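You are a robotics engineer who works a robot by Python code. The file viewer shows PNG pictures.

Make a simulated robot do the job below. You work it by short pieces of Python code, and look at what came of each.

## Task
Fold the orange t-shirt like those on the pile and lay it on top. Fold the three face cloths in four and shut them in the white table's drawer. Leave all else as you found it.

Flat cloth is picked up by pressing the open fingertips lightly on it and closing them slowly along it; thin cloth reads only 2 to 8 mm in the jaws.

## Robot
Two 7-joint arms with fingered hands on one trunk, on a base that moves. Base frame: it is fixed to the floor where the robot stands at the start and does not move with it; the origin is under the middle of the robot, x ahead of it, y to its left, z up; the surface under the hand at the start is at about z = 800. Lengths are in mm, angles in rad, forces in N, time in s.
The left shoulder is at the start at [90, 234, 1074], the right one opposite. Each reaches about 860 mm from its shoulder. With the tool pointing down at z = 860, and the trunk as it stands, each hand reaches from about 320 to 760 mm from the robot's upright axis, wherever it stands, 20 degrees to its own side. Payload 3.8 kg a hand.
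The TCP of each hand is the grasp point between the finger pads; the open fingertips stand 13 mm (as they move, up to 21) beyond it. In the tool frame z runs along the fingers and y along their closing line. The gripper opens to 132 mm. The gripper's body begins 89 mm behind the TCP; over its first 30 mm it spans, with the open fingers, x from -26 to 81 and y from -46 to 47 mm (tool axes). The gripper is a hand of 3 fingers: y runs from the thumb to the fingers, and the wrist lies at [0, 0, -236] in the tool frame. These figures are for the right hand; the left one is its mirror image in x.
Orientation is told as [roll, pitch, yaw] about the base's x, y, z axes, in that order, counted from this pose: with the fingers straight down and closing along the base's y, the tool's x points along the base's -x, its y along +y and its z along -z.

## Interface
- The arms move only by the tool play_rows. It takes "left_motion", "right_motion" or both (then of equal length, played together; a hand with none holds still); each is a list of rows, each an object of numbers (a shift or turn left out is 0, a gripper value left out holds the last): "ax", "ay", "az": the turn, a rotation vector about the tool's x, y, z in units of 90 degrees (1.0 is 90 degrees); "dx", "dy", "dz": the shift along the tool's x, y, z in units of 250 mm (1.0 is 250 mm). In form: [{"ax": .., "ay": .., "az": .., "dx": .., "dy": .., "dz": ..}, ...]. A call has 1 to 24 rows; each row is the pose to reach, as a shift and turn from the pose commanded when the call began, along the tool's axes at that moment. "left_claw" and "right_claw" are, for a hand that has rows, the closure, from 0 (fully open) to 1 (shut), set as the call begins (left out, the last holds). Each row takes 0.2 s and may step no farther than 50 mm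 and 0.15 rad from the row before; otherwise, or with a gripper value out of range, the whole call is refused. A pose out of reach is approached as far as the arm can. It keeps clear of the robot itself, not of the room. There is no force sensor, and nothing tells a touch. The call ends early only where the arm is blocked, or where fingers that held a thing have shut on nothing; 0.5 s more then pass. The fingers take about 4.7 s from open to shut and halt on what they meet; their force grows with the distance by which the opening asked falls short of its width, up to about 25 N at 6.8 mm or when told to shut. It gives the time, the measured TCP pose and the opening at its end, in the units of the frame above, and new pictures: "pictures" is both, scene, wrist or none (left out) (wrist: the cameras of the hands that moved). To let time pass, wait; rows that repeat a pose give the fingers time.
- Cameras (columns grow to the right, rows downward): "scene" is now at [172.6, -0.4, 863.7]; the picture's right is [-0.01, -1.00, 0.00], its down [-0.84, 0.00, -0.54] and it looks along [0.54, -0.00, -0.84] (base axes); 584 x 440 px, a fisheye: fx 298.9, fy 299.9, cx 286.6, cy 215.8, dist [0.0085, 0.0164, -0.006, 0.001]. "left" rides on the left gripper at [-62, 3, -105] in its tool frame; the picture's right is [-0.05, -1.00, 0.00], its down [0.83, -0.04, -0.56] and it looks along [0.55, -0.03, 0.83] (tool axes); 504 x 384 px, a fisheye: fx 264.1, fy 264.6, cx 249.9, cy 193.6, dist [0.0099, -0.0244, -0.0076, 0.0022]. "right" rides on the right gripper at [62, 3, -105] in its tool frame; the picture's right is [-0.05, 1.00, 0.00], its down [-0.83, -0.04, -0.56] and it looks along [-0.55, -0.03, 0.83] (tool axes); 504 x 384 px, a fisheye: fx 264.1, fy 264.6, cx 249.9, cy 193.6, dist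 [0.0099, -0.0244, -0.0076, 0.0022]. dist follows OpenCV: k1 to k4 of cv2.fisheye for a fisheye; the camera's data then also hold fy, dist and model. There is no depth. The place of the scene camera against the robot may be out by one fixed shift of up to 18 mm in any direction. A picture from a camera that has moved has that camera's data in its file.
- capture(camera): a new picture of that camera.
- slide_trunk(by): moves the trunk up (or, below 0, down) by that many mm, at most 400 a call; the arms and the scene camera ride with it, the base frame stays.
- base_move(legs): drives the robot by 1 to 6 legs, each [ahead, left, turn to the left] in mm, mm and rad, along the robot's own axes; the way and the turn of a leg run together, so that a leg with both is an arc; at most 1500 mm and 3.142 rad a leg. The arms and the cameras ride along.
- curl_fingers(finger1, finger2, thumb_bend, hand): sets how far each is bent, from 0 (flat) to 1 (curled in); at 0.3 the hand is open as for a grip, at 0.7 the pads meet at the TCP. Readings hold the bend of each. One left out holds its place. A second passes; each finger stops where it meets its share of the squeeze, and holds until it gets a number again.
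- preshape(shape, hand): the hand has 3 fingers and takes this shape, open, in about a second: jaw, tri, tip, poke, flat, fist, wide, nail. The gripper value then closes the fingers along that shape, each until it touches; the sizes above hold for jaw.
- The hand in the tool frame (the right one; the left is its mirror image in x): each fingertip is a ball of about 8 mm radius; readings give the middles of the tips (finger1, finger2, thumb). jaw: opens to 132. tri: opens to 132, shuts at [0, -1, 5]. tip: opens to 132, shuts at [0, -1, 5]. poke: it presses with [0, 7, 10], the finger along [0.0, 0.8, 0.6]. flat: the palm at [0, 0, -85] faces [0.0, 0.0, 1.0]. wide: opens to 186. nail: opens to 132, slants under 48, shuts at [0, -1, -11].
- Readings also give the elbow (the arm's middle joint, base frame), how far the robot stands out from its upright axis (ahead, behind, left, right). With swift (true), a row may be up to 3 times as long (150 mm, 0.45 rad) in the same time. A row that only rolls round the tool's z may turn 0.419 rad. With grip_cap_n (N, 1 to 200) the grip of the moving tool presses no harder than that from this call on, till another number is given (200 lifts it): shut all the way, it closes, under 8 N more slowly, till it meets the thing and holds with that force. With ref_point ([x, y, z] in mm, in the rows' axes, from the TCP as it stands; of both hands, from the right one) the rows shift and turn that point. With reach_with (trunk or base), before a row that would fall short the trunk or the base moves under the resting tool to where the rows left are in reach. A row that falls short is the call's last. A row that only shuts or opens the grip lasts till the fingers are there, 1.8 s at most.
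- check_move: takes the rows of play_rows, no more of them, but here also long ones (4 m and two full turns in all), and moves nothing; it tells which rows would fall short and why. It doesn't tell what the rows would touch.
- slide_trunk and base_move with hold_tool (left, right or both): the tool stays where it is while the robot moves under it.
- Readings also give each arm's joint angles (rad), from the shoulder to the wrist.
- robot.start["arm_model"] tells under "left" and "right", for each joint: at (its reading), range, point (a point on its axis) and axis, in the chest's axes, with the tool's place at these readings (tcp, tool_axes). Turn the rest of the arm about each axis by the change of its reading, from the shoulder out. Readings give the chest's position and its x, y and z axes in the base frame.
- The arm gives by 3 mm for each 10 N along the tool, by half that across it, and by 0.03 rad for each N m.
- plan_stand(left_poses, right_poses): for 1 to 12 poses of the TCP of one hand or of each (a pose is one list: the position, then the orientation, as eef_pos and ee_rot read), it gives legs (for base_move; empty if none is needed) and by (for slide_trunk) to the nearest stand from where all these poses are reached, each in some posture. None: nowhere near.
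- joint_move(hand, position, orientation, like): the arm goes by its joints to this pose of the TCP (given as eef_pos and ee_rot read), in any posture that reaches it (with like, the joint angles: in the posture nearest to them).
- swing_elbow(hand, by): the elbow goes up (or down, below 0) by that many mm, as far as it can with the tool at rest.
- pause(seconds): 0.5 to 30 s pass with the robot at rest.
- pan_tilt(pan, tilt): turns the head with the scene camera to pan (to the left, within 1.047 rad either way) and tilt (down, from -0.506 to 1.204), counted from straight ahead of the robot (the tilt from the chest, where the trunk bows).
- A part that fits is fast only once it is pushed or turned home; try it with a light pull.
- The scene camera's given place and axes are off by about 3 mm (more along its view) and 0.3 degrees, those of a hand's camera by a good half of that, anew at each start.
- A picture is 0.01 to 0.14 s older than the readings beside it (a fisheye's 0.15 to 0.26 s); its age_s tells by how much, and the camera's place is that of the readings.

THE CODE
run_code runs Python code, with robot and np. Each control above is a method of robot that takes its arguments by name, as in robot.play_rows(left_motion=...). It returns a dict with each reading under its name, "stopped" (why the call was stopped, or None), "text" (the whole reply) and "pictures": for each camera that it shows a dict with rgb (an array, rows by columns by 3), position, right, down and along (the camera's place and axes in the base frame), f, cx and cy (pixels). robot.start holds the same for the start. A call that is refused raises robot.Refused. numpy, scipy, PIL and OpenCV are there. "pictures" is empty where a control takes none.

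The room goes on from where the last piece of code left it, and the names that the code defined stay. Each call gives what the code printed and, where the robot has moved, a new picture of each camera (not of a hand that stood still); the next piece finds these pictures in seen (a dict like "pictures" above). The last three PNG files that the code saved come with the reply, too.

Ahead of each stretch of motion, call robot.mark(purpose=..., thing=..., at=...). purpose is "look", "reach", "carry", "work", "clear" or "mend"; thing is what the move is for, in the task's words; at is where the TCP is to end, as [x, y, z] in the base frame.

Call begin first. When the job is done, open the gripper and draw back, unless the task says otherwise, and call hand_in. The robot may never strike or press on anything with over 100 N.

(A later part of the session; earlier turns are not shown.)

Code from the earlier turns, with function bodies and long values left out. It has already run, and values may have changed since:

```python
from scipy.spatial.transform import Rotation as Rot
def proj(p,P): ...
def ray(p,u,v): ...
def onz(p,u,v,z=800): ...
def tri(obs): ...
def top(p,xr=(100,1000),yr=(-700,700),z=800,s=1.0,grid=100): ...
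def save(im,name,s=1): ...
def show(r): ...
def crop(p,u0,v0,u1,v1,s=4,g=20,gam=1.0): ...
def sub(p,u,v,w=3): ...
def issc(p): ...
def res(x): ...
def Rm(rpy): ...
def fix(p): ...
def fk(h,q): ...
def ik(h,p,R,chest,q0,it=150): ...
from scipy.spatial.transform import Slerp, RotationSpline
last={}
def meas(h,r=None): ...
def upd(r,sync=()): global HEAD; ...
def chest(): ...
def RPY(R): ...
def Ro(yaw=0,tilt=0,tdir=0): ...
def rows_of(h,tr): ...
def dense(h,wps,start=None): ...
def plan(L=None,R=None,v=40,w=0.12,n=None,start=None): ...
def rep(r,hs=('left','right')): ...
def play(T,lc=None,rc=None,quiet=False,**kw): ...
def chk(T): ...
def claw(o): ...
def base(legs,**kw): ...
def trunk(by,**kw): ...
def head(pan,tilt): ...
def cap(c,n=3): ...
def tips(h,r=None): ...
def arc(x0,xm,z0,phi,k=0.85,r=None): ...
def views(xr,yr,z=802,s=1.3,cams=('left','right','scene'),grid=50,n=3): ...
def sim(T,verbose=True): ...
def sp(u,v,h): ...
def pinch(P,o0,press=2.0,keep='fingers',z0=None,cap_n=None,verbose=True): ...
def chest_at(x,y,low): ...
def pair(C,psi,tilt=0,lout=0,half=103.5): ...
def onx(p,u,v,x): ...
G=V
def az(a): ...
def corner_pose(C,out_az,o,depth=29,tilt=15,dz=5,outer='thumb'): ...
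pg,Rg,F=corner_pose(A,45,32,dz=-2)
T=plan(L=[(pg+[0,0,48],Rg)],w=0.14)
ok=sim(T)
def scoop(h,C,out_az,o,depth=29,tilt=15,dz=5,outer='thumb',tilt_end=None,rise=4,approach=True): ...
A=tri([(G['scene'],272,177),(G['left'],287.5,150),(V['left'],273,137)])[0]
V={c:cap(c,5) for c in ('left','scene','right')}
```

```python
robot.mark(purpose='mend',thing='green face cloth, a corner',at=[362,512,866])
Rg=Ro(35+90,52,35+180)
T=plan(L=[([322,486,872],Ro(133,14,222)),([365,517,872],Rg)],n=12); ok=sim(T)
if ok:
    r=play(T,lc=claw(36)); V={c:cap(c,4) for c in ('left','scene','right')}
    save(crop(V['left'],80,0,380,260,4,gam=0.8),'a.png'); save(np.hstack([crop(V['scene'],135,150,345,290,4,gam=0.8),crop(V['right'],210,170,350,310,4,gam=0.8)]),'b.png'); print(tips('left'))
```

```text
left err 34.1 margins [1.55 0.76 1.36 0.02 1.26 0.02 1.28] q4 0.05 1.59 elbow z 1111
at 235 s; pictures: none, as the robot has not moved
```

```python
Rg=Ro(60+90,48,60+180)
T=plan(L=[([320,488,872],Ro(138,14,228)),([350,525,876],Rg)],n=12); ok=sim(T)
if ok:
    r=play(T,lc=claw(36)); V={c:cap(c,4) for c in ('left','scene','right')}
    save(crop(V['left'],80,0,380,260,4,gam=0.8),'a.png'); save(np.hstack([crop(V['scene'],135,150,345,290,4,gam=0.8),crop(V['right'],210,170,350,310,4,gam=0.8)]),'b.png'); print(tips('left'))
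```

```text
left err 0.2 margins [1.71 1.18 1.36 0.82 1.26 0.35 1.26] q4 0.86 1.6 elbow z 1092
t=237.4 stopped=None
 left: [350.1 525.1 876.4] err [0.1 0.1 0.4] roterr [-0.1  0.2  0.1] open 35.6 q [ 1.15  0.78 -0.98  0.85 -1.04  1.66  1.26] elbow [148.0, 721.0, 1091.9]
[[329.081 512.345 891.905]
 [349.609 501.303 892.177]
 [357.82  538.425 853.676]]
at 237 s; pictures: scene, left, a.png, b.png
```

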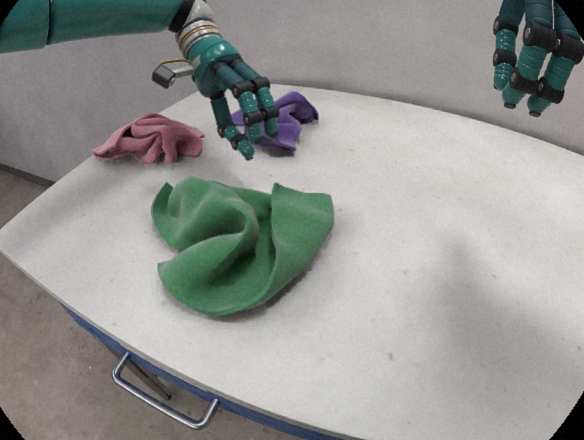

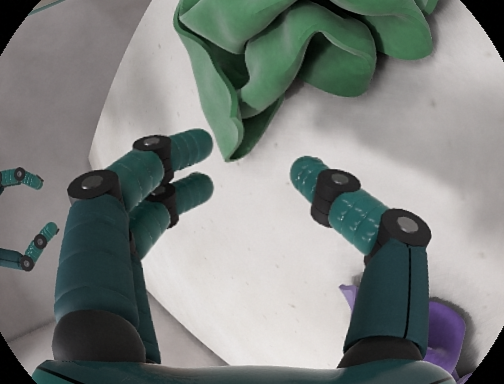

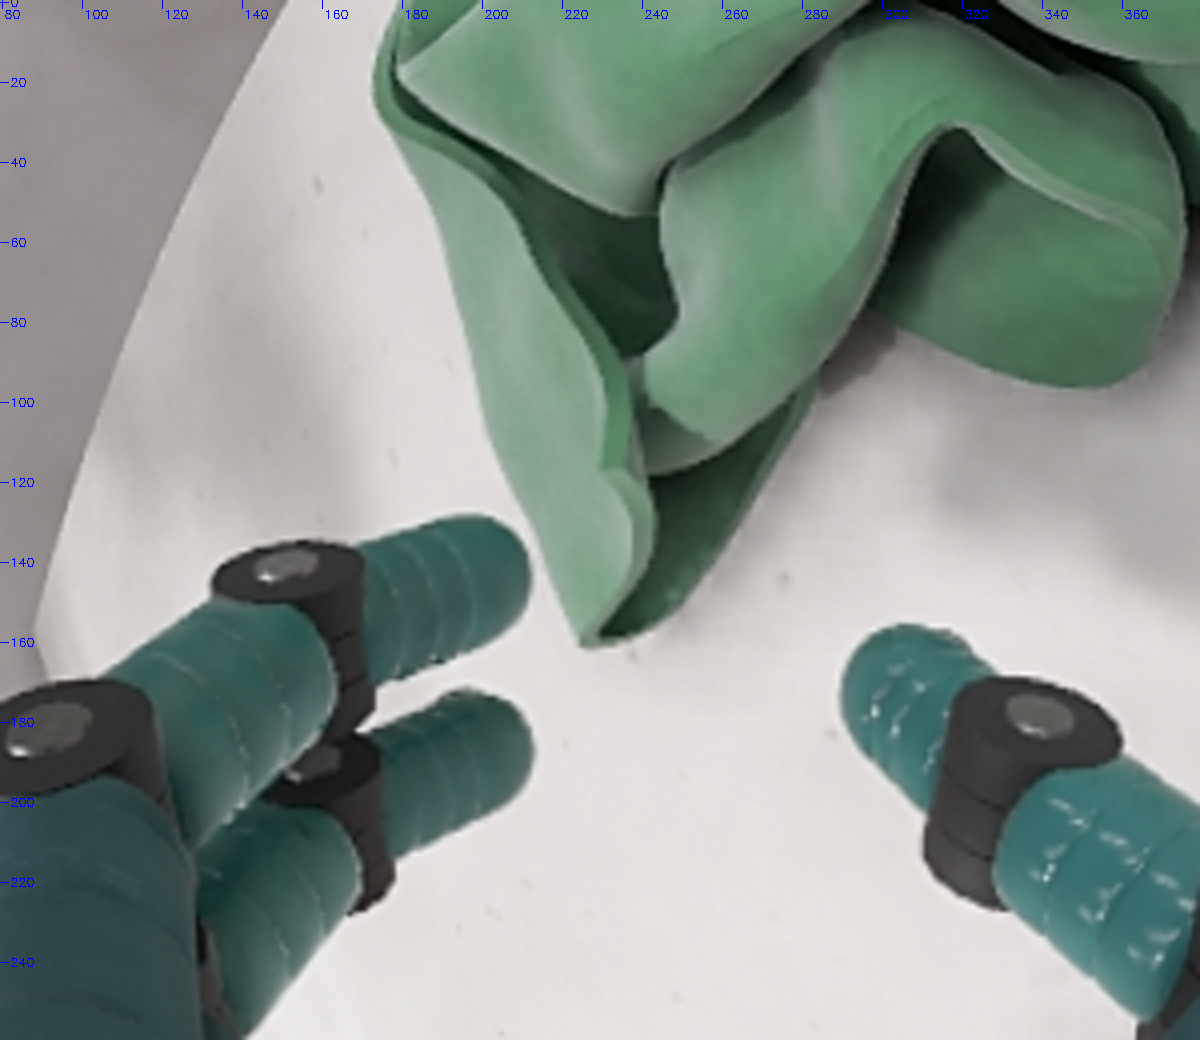

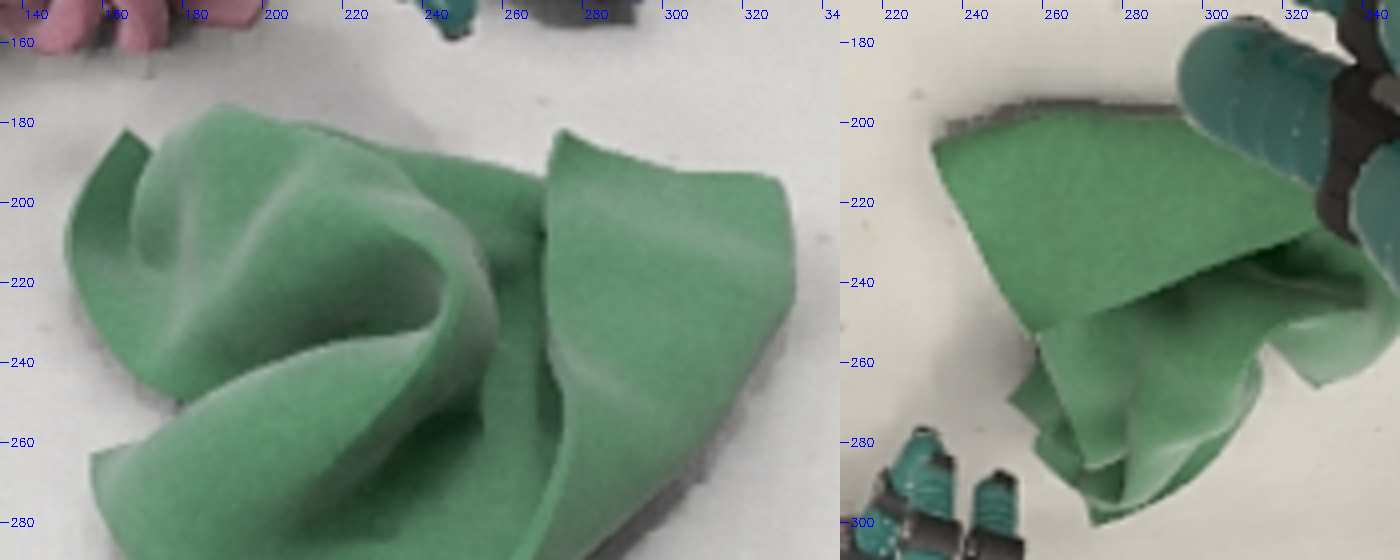

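```python
save(np.hstack([top(G['left'],xr=(130,380),yr=(410,660),z=808,s=2.8,grid=20),top(V['scene'],xr=(130,380),yr=(410,660),z=808,s=2.8,grid=20)]),'a.png')
save(crop(V['left'],250,0,480,120,5,gam=0.8),'b.png')
print(proj(V['left'],[[296,632,828],[192,572,801]])[0])
```

```text
[[461.583  -0.663]
 [307.799 -78.091]]
at 237 s; pictures: a.png, b.png
```

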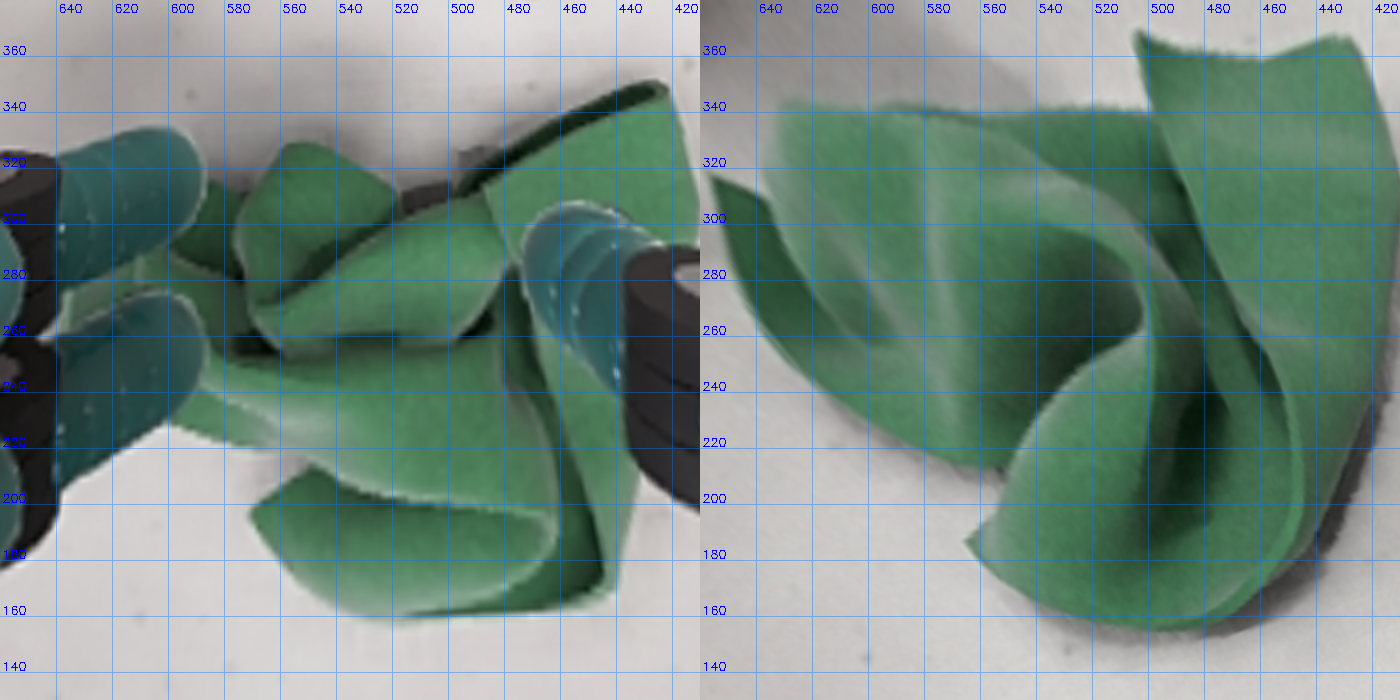

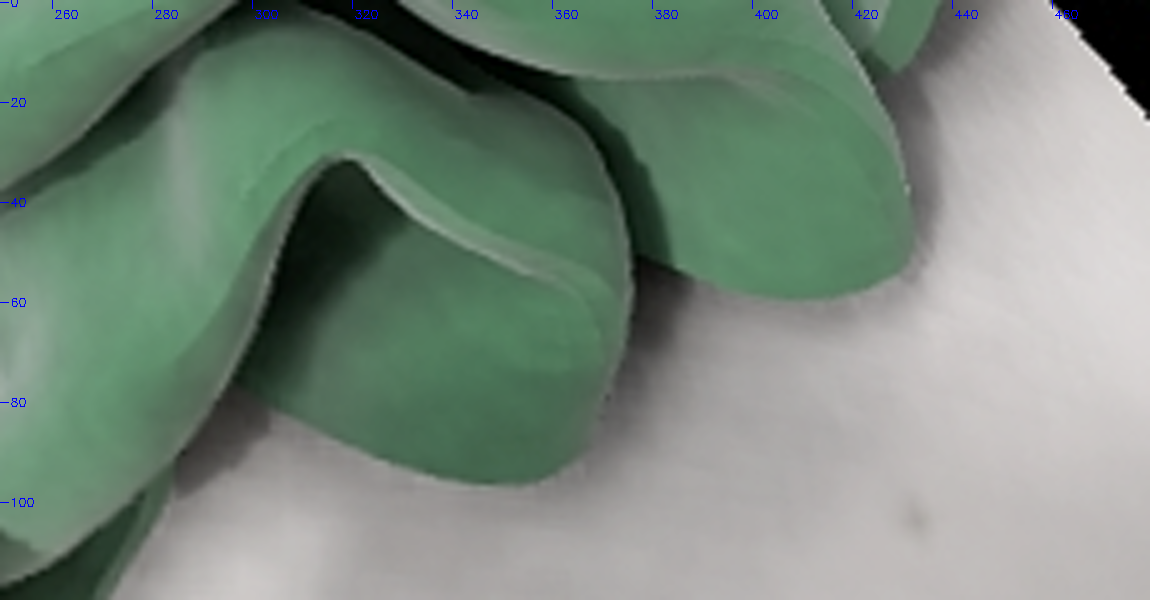

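```python
robot.mark(purpose='reach',thing='green face cloth, near corner',at=[184,535,815])
RL=Ro(80+90,0)
T=plan(L=[([270,535,915],Ro(160,22,240)),([184,535,868],RL)],v=30); ok=sim(T)
if ok:
    r=play(T,lc=claw(44)); V={c:cap(c,4) for c in ('left','scene')}
    save(top(V['left'],xr=(120,280),yr=(450,630),z=808,s=4.5,grid=20),'a.png'); print(tips('left'))
```

```text
left err 0.1 margins [1.79 1.23 1.32 0.25 1.05 0.38 0.27] q4 0.95 2.27 elbow z 1096
t=240.0 stopped=None
 left: [183.9 534.9 868.1] err [-0.1 -0.1  0.1] roterr [-0.1 -0.1  0.1] open 43.7 q [ 1.14  1.18 -1.22  2.27 -1.82  1.43  2.73] elbow [86.0, 814.0, 1153.0]
[[166.826 507.31  862.024]
 [189.689 502.821 863.995]
 [189.423 564.178 863.842]]
at 240 s; pictures: scene, left, a.png
```

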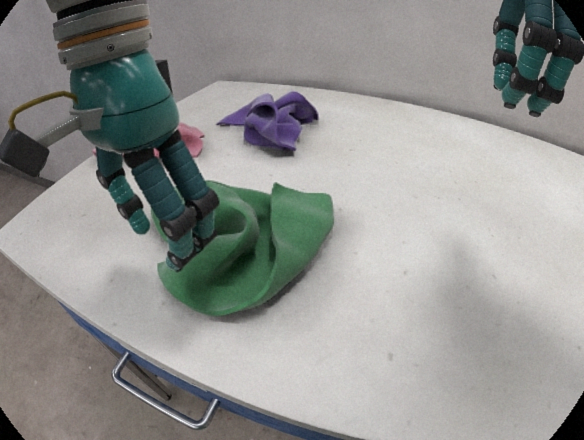

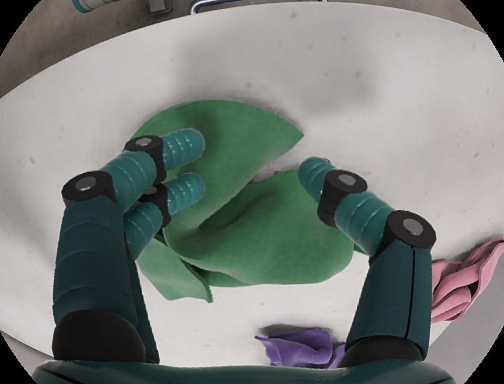

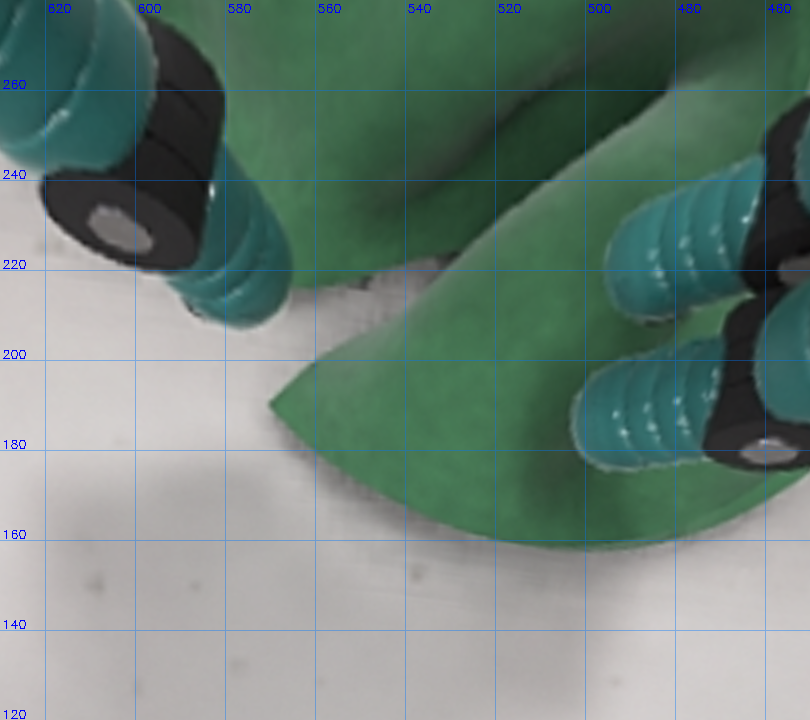

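```python
r=pinch(dict(left=([184,531,813],RL)),44,press=3.0)
```

```text
pressed by {'left': np.float64(3.0)} {'left': array([811.788, 811.406, 811.753])}
t=244.0 stopped=None
 left: [180.6 507.7 816.3] err [ 0.42  -1.634  3.3  ] roterr [-0.4 -0.3 -0.1] open 3.4 q [ 1.09  1.05 -1.3   2.2  -1.96  1.4   2.79] elbow [101.1, 792.2, 1112.9]
left [[-11.5, 5.9, 5.5], [12.4, 4.5, 4.8], [0.3, -15.4, 3.4]]
at 244 s; pictures: scene, left
```

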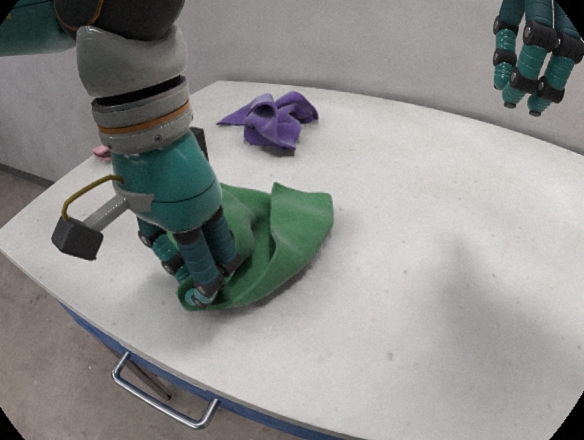

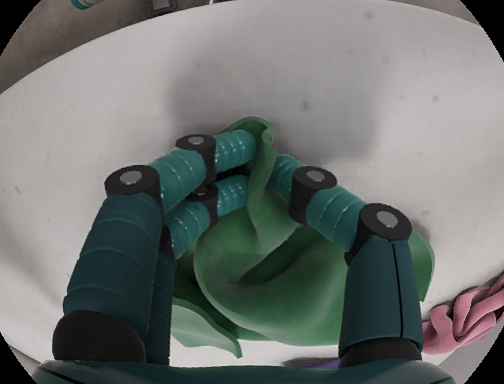

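```python
robot.mark(purpose='work',thing='green face cloth: hang it by its corner',at=[350,400,1240])
RRh=Ro(90,70,90)
L=[([215,500,930],Ro(160,0)),([290,460,1110],Ro(125,0)),([350,400,1240],Ro(90,0))]
R=[([325,235,1000],Ro(90,20,90)),([335,215,990],Ro(90,48,90)),([345,215,975],RRh)]
T=plan(L,R,v=38); ok=sim(T); chk(T)
if ok:
    r=play(T); head(0.12,0.1); V={c:cap(c,5) for c in ('left','scene','right')}
    save(V['scene']['rgb'],'a.png',2); save(V['right']['rgb'],'b.png',2)
```

```text
left err 0.1 margins [0.91 1.07 1.28 0.3  0.92 0.02 0.23] q4 1.07 2.21 elbow z 1117
right err 0.2 margins [1.44 1.12 1.49 0.77 0.7  0.31 0.18] q4 1.5 1.74 elbow z 1030
every row is in reach
left fingertips at the last pose, as now bent (base frame): [[346.0, 412.0, 1236.0], [346.0, 388.0, 1236.0], [363.0, 400.0, 1236.0]]
right fingertips at the last pose, as now bent (base frame): [[316.0, 215.0, 962.0], [315.0, 224.0, 985.0], [375.0, 219.0, 974.0]]
t=248.4 stopped=None
 left: [ 349.2  400.5 1240.2] err [-0.8  0.5  0.2] roterr [0.1 0.  0.1] open 2.8 q [ 2.19  0.7  -1.42  1.08 -1.09  1.86  0.9 ] elbow [153.0, 604.2, 1380.1]
 right: [345.  214.8 974.7] err [ 0.  -0.2 -0.3] roterr [0.1 0.1 0.1] open 44.0 q [ 0.75  0.86 -0.49  1.5   2.15 -1.18 -2.82] elbow [70.0, -121.0, 1028.1]
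at 255 s; pictures: scene, right, left, a.png, b.png
```

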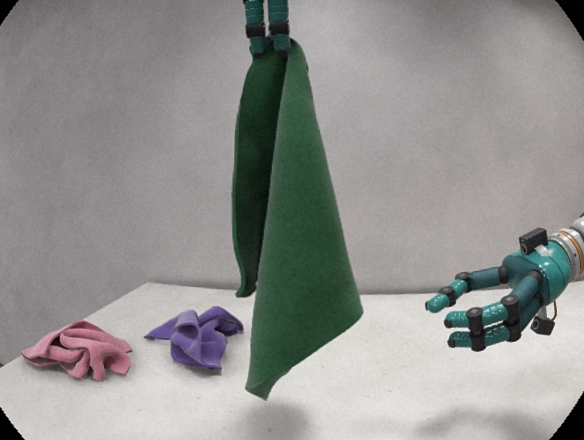

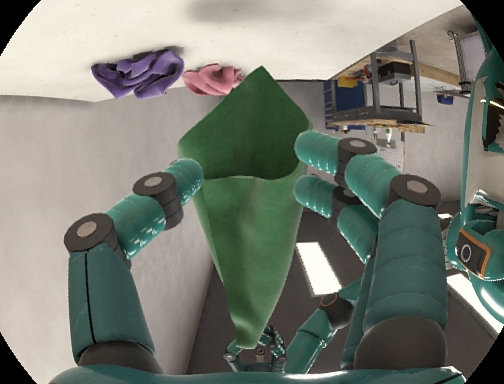

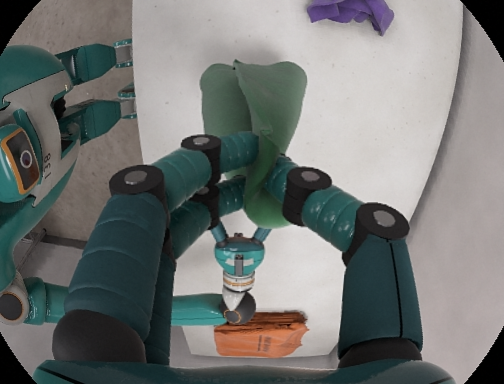

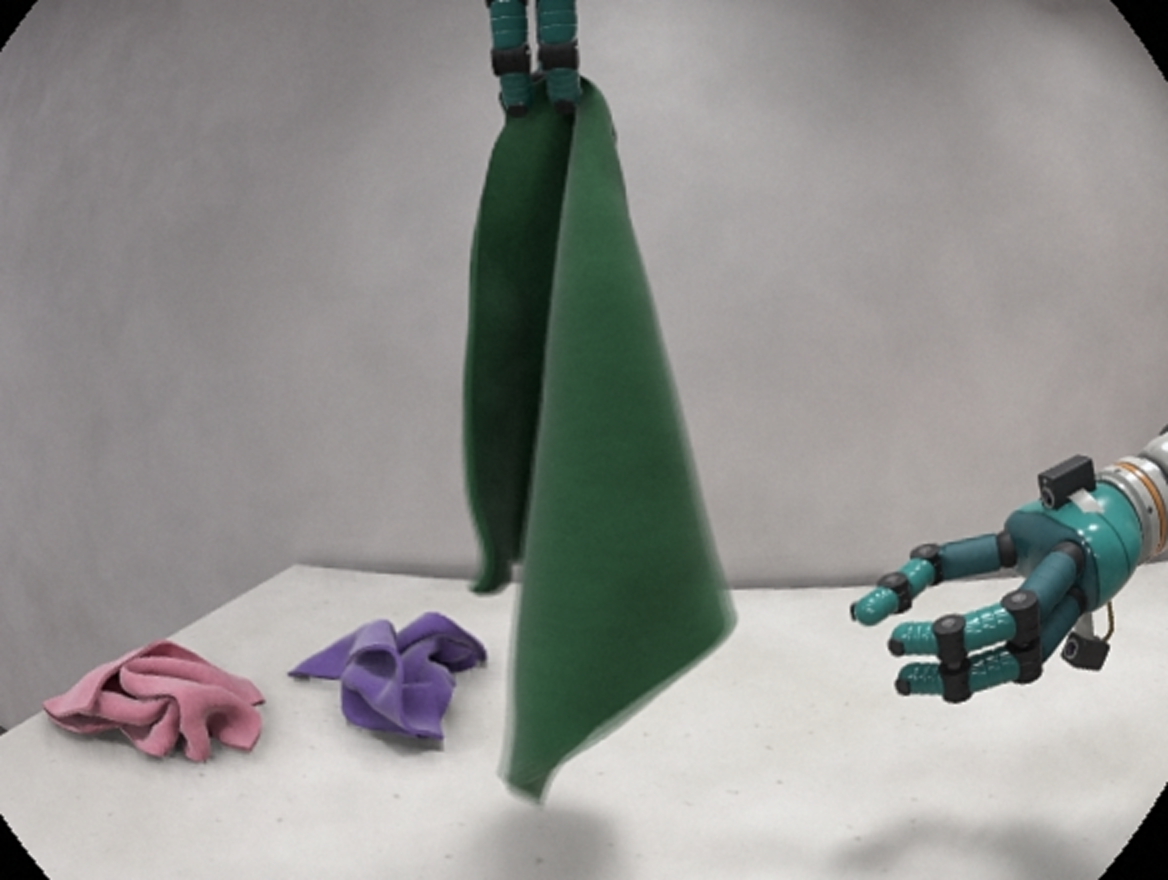

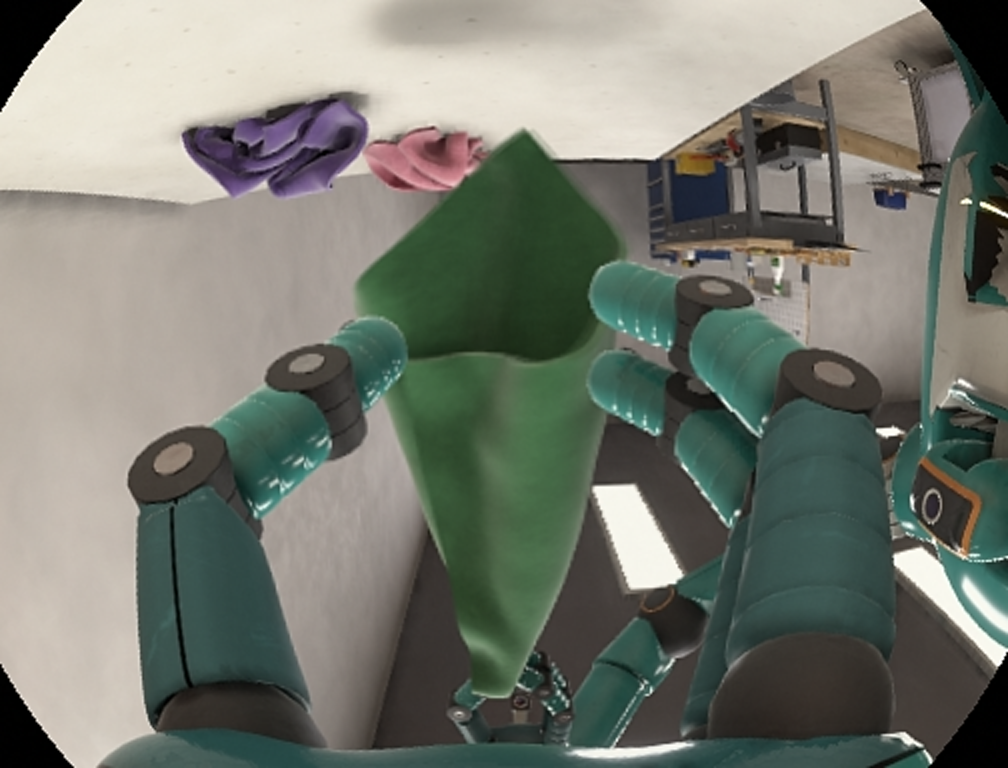

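```python
V={c:cap(c,1) for c in ('scene','right','left')}
save(crop(V['scene'],200,20,400,420,2.6,gam=0.6),'a.png'); save(crop(V['right'],150,50,350,384,3,gam=0.7),'b.png'); save(crop(V['left'],170,40,340,250,4,gam=0.8),'c.png')
```

```text
at 255 s; pictures: a.png, b.png, c.png
```

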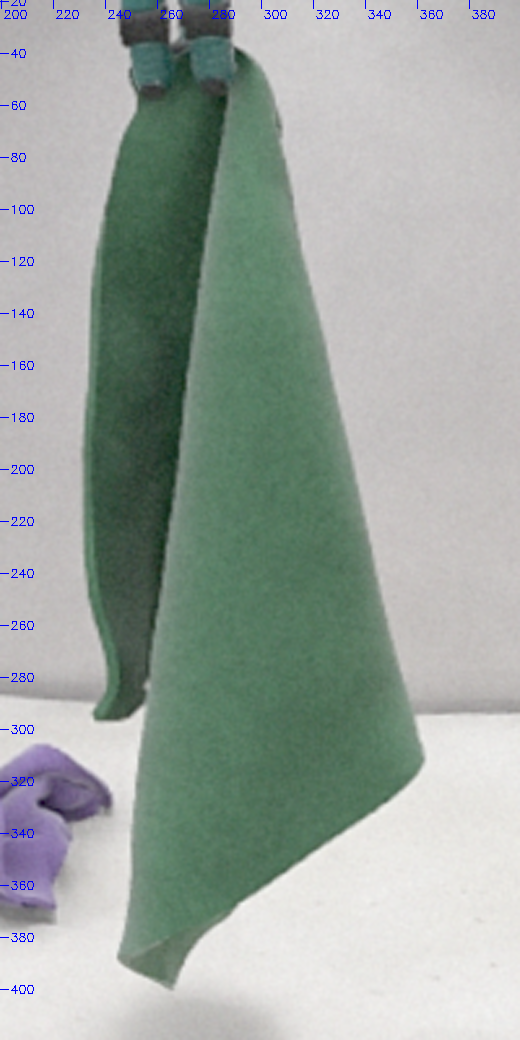

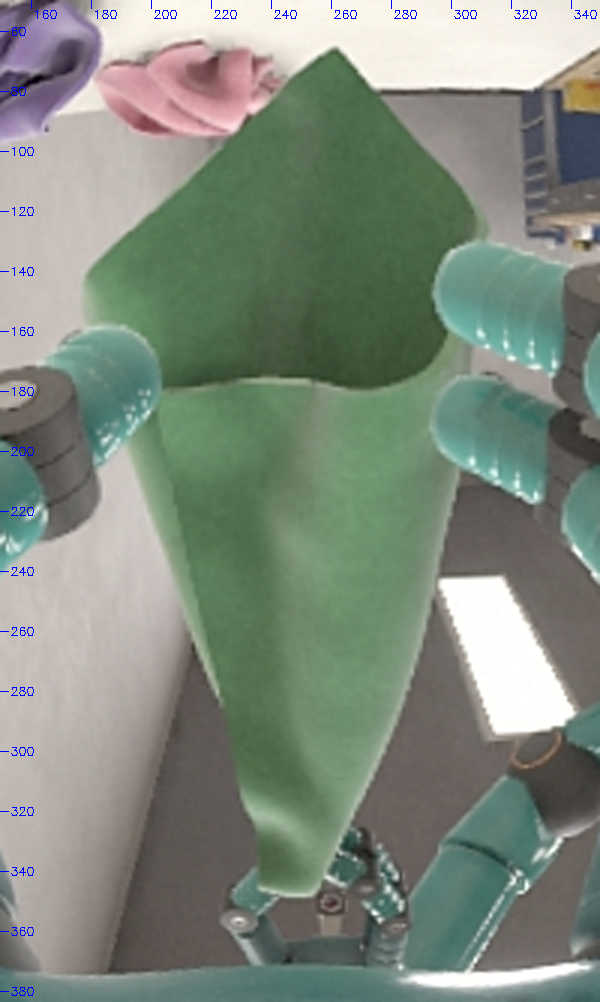

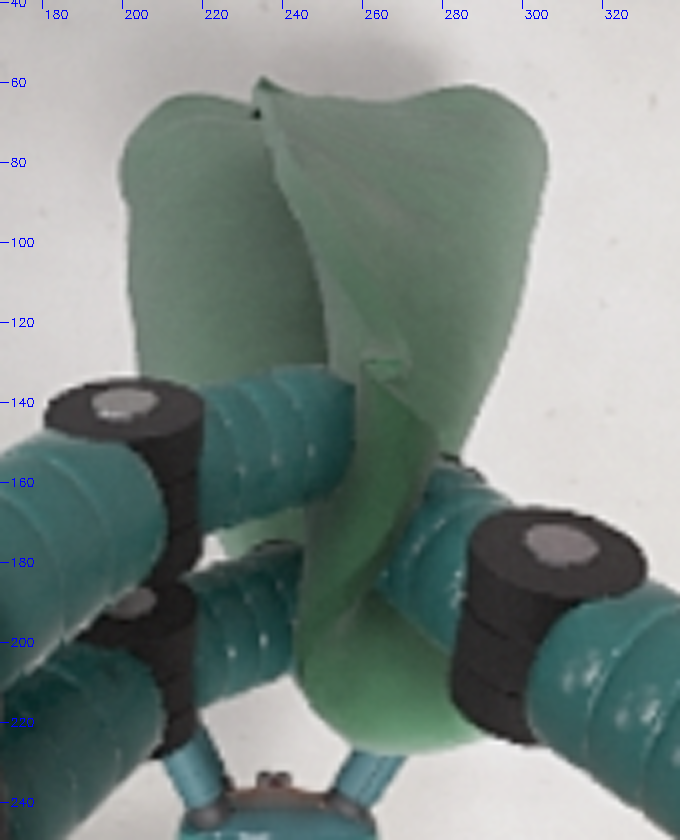

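```python
robot.mark(purpose='work',thing='green face cloth: turn its next corner to the right hand',at=[370,400,1240])
T=plan(L=[([370,400,1240],Ro(5,0))],w=0.11); ok=sim(T)
if ok:
    r=play(T); V={c:cap(c,1) for c in ('scene','right','left')}
    save(crop(V['scene'],170,20,450,420,2.6,gam=0.6),'a.png'); save(crop(V['right'],130,30,400,384,3,gam=0.7),'b.png')
```

```text
left err 0.3 margins [0.78 1.03 1.15 0.91 1.63 0.07 2.13] q4 0.94 1.08 elbow z 1361
t=258.9 stopped=None
 left: [ 369.8  400.7 1240.5] err [-0.2  0.7  0.5] roterr [0.  0.  0.1] open 2.8 q [ 2.16  0.64 -1.38  0.94 -1.16  1.9  -0.66] elbow [160.8, 586.0, 1369.9]
at 260 s; pictures: scene, left, a.png, b.png
```

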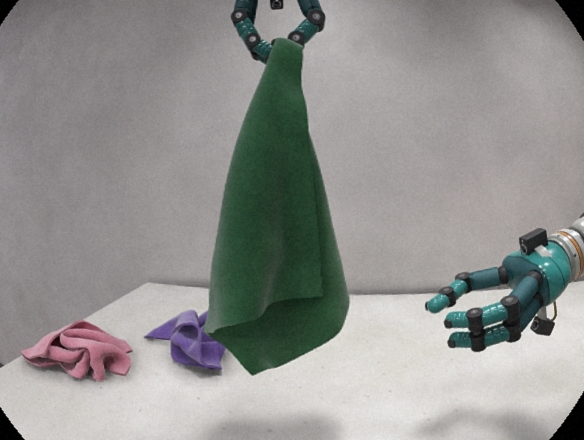

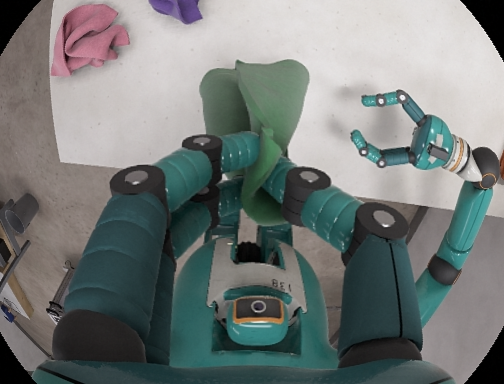

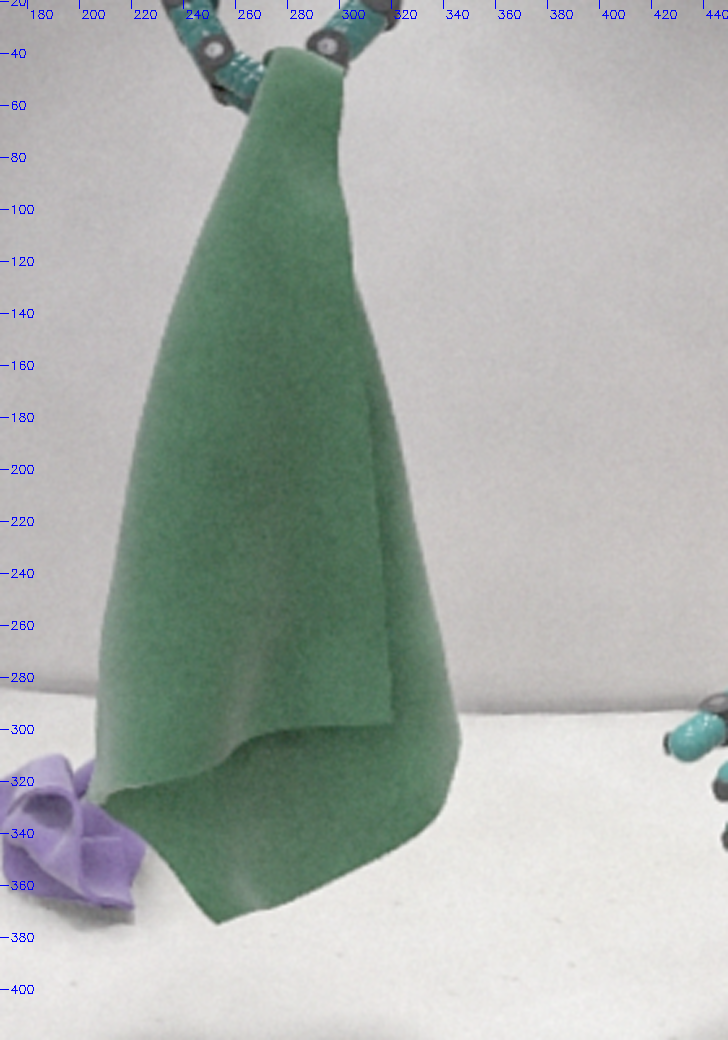

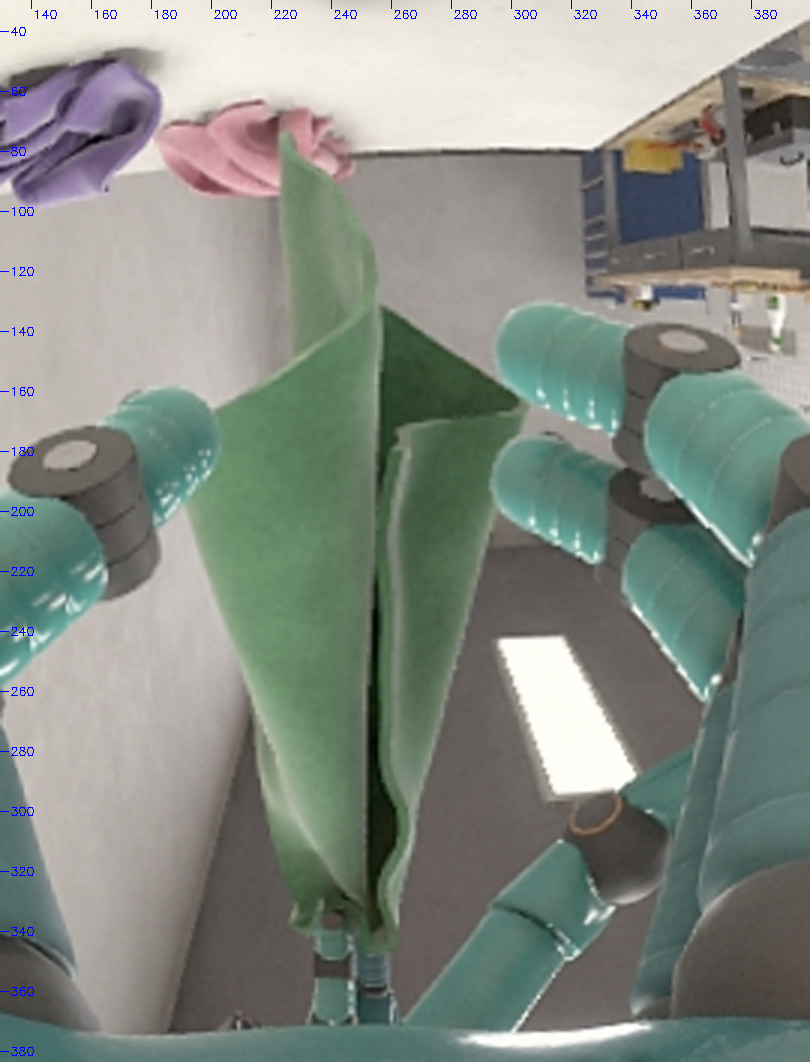

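```python
S,Rc=V['scene'],V['right']
P2,e=tri([(S,320,298),(Rc,263.5,171.5)]); print(P2,e)
print('low',*tri([(S,253,374.5),(Rc,224.5,73)]))
print('bend',*tri([(S,209,328),(Rc,304,166)]))
def epi(p,u,v,q,curve):
    "point on the ray (p,u,v) that falls nearest to a polyline in picture q"
    d=ray(p,u,v); t=np.arange(60,900,0.5); X=p['position']+t[:,None]*d; uv=proj(q,X)[0]
    c=np.vstack([np.linspace(a,b,40) for a,b in zip(curve[:-1],curve[1:])])
    D=np.linalg.norm(uv[:,None]-c[None],axis=2).min(1); i=D.argmin(); return X[i].round(1),D[i].round(1)
for uv in ((316,250),(313,200)): print('edge',epi(S,*uv,Rc,[(263.5,171.5),(259,200),(258,260),(262,300)]))
for uv in ((300,298),(280,300),(262,305),(240,317)): print('lower edge',epi(S,*uv,Rc,[(263.5,171.5),(280,170),(304,166)]))
for uv in ((340,327),(325,344),(300,355)): print('wall',epi(S,*uv,Rc,[(224.5,73),(241,88),(254,115),(254,132),(244,142),(203,165)]))
```

```text
[336.874 352.017 994.442] [0.366593493883446, 0.3665934938835929]
low [376.115 430.565 874.735] [3.249028537693218, 3.2490285376931762]
bend [276.753 437.793 995.396] [8.193945780655564, 8.19394578065568]
edge (array([ 343.4,  356.9, 1039.9]), np.float64(0.8))
edge (array([ 345.8,  360.3, 1086.2]), np.float64(0.8))
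lower edge (array([330.2, 370.4, 996.8]), np.float64(0.2))
lower edge (array([317.8, 387.3, 998.9]), np.float64(0.1))
lower edge (array([302.9, 400.6, 999.4]), np.float64(0.2))
lower edge (array([283. , 414.6, 995.9]), np.float64(3.1))
wall (array([348.3, 330.6, 958.7]), np.float64(0.2))
wall (array([343.3, 345.1, 941. ]), np.float64(0.2))
wall (array([349.9, 371. , 922.1]), np.float64(0.2))
at 260 s; pictures: none, as the robot has not moved
```

```python
def Rh(azim,tilt,roll=90): return Ro(roll+azim-90,tilt,azim)
def at_tip(P,R_,o,digit='thumb'):
    return np.array(P,float)-R_@np.array([0,(-1 if digit=='thumb' else 1)*(o/2+8.5),4.5])
for azim,tl in ((68,90),(68,100),(68,110),(75,100)):
    R_=Rh(azim,tl); p=at_tip([338,376,1010],R_,30)
    print(azim,tl,p.round(),ik('right',p,R_,chest(),last['right_joint angles']))
```

```text
68 90 [ 315.  381. 1010.] (array([ 0.67 ,  0.708, -0.779,  1.947,  1.582, -0.221, -2.244]), np.float64(0.1638198345385516), array([ 58.063, -83.752, 976.951]))
68 100 [ 315.  381. 1009.] (array([ 0.461,  0.451, -0.542,  1.845,  1.947, -0.418, -2.842]), np.float64(0.03538800332792009), array([  6.044, -27.593, 909.77 ]))
68 110 [ 315.  381. 1008.] (array([ 0.282, -0.239,  0.048,  1.721,  1.571, -1.121, -2.982]), np.float64(2.513597743957651), array([-62.994, 166.088, 875.153]))
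75 100 [ 314.  378. 1009.] (array([ 0.498,  0.438, -0.49 ,  1.755,  2.071, -0.605, -2.925]), np.float64(0.0748423128176559), array([ 18.006, -22.689, 913.872]))
at 260 s; pictures: none, as the robot has not moved
```

```python
R_=Rh(70,88); o=36
robot.mark(purpose='reach',thing='green face cloth, second corner',at=at_tip([339,371,1012],R_,o).round().tolist())
T=plan(R=[(at_tip(P,R_,o),R_) for P in ([326,295,972],[333,348,973],[336,371,982],[339,371,1013])],v=16); ok=sim(T)
if ok:
    r=play(T,rc=claw(o)); V={c:cap(c,1) for c in ('scene','right')}
    save(crop(V['scene'],230,200,450,380,4,gam=0.6),'a.png'); save(crop(V['right'],130,60,400,300,3.5,gam=0.7),'b.png'); print(tips('right'))
```

```text
right err 0.2 margins [1.57 1.06 1.82 0.56 0.71 0.85 0.19] q4 1.53 1.95 elbow z 947
t=263.5 stopped=None
 right: [ 312.4  375.7 1013. ] err [-0.16  -0.137 -0.157] roterr [ 0.1 -0.2 -0. ] open 35.6 q [ 0.69  0.73 -0.77  1.95  1.66 -0.28 -2.3 ] elbow [61.0, -88.9, 985.9]
[[ 289.364  389.766 1000.842]
 [ 289.68   390.565 1024.827]
 [ 338.559  370.078 1012.467]]
at 264 s; pictures: scene, right, a.png, b.png
```

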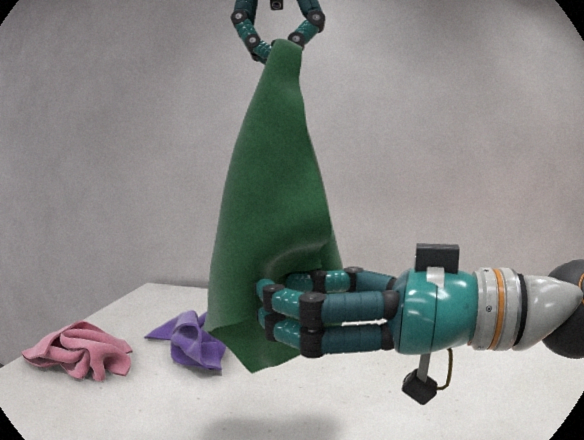

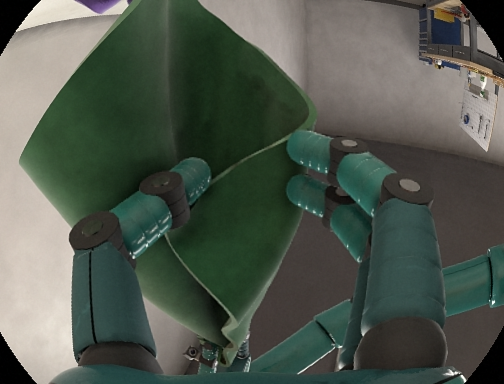

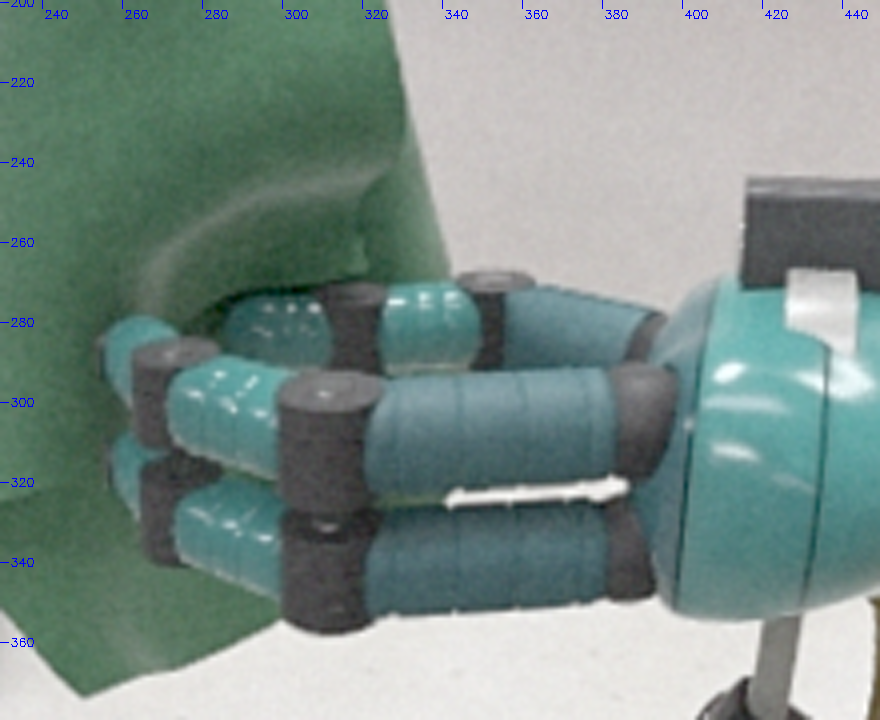

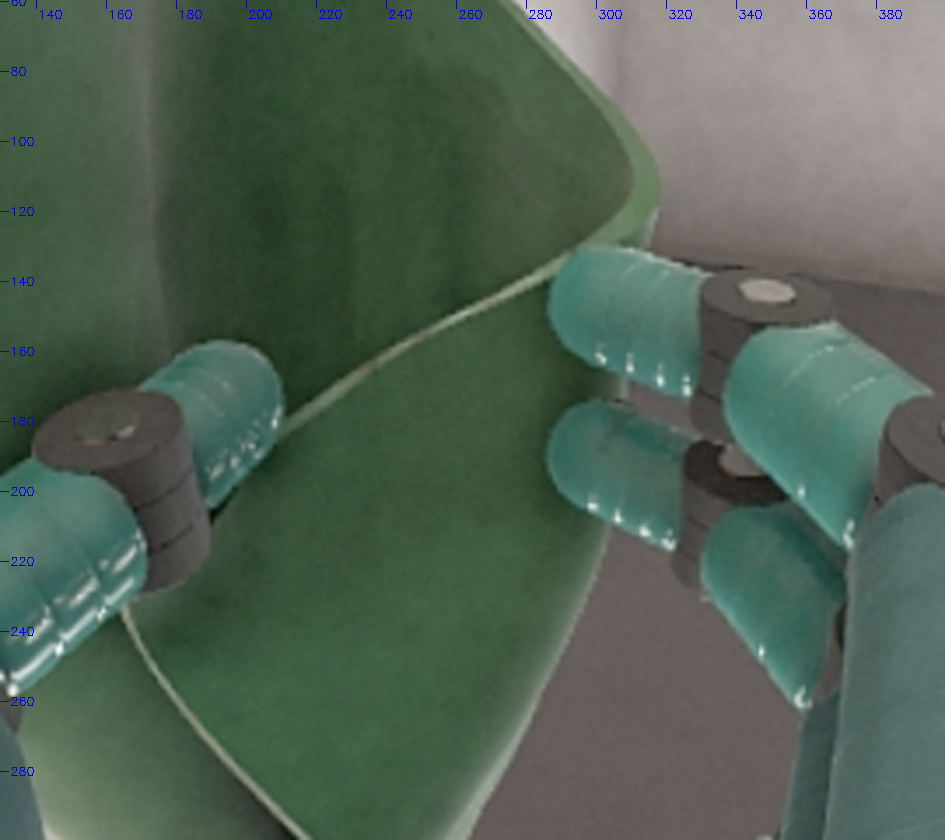

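```python
robot.mark(purpose='mend',thing='green face cloth, second corner',at=at_tip([352,369,1010],R_,o).round().tolist())
T=plan(R=[(at_tip(P,R_,o),R_) for P in ([340,371,982],[347,370,975],[353,369,982],[353,369,1010])],v=14); ok=sim(T)
if ok:
    r=play(T); V={c:cap(c,1) for c in ('scene','right')}
    save(crop(V['scene'],230,200,450,380,4,gam=0.6),'a.png'); save(crop(V['right'],130,60,400,300,3.5,gam=0.7),'b.png'); print(tips('right'))
```

```text
right err 0.3 margins [1.75 1.04 1.8  0.57 1.06 1.65 0.46] q4 1.84 1.94 elbow z 956
t=266.9 stopped=None
 right: [ 326.6  373.8 1010.1] err [ 0.04  -0.037 -0.057] roterr [ 0.2 -0.2  0. ] open 35.6 q [ 0.67  0.69 -0.71  1.89  1.73 -0.34 -2.39] elbow [61.1, -78.9, 976.0]
[[ 303.543  387.858  997.971]
 [ 303.872  388.628 1021.957]
 [ 352.764  368.205 1009.546]]
at 268 s; pictures: scene, right, a.png, b.png
```

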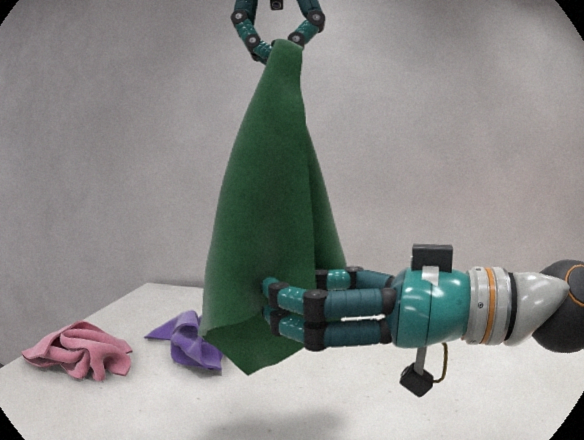

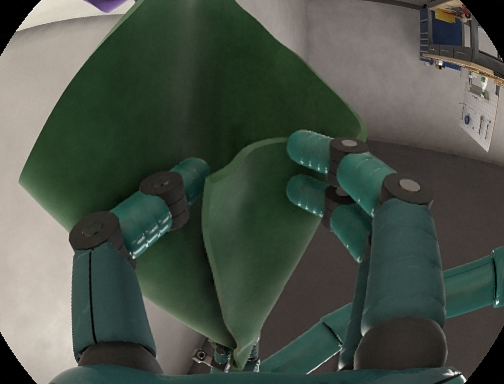

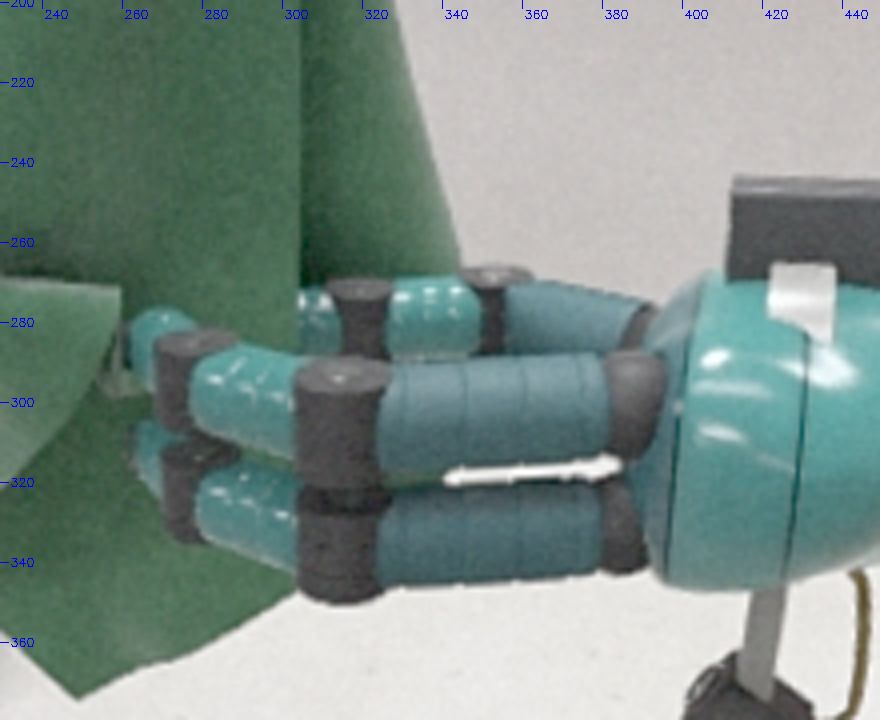

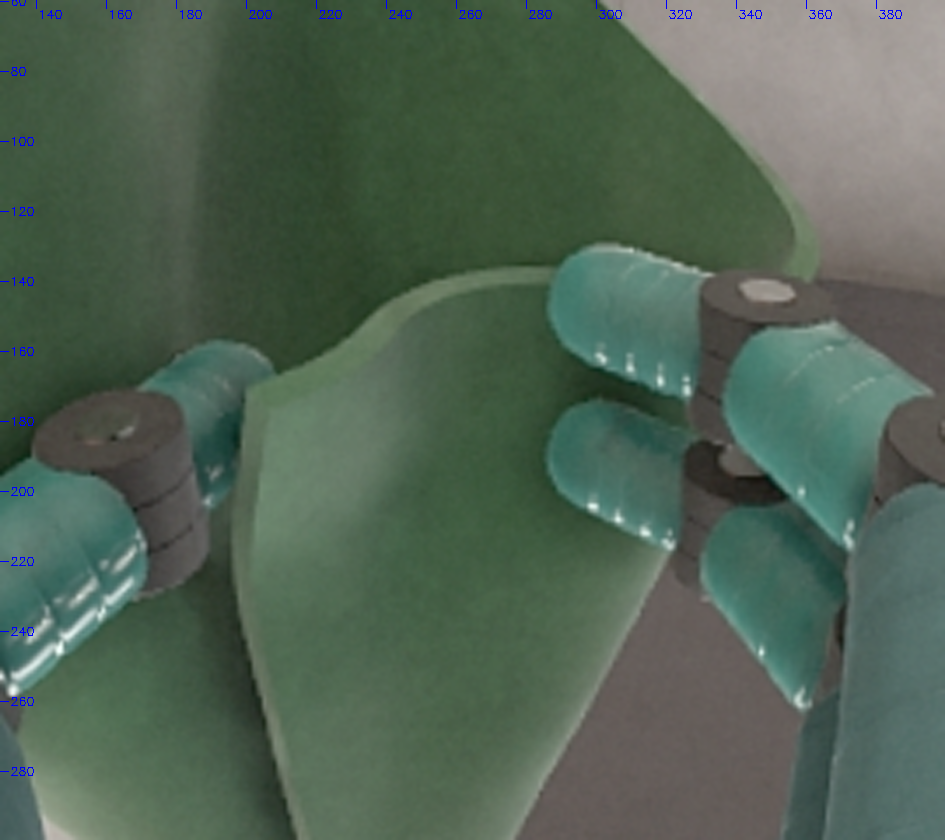

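```python
def close_air(h,Pt,R0,R1,o,digit='thumb',shift=(0,0,0)):
    n=int(np.ceil(o/5.6))+2; sl=Slerp([0,1],Rot.from_matrix([R0,R1])); tr=[]
    for i in range(1,n+1):
        f=min(1,i/(n-2)); Rn=sl(f).as_matrix()
        tr.append((at_tip(np.array(Pt)+f*np.array(shift),Rn,max(0,o-5.6*i),digit),Rn))
    r=play({h:tr},**{('lc' if h=='left' else 'rc'):1}); print(r[h+'_fingertips']); return r
r=close_air('right',[353,369,1010],R_,Rh(82,88),36,shift=(-4,9,2))
V={c:cap(c,1) for c in ('scene','right')}
save(crop(V['right'],130,60,400,300,3.5,gam=0.7),'b.png')
```

```text
t=271.1 stopped=None
 right: [ 339.8  374.3 1012.8] err [-0.157 -0.429  0.643] roterr [ 0.2 -0.3 -0. ] open 0.0 q [ 0.71  0.56 -0.56  1.65  2.04 -0.73 -2.73] elbow [78.0, -44.0, 967.0]
[[11.5, 2.8, 4.8], [-12.1, 6.1, 6.1], [0.4, -5.3, 3.9]]
at 272 s; pictures: scene, right, b.png
```

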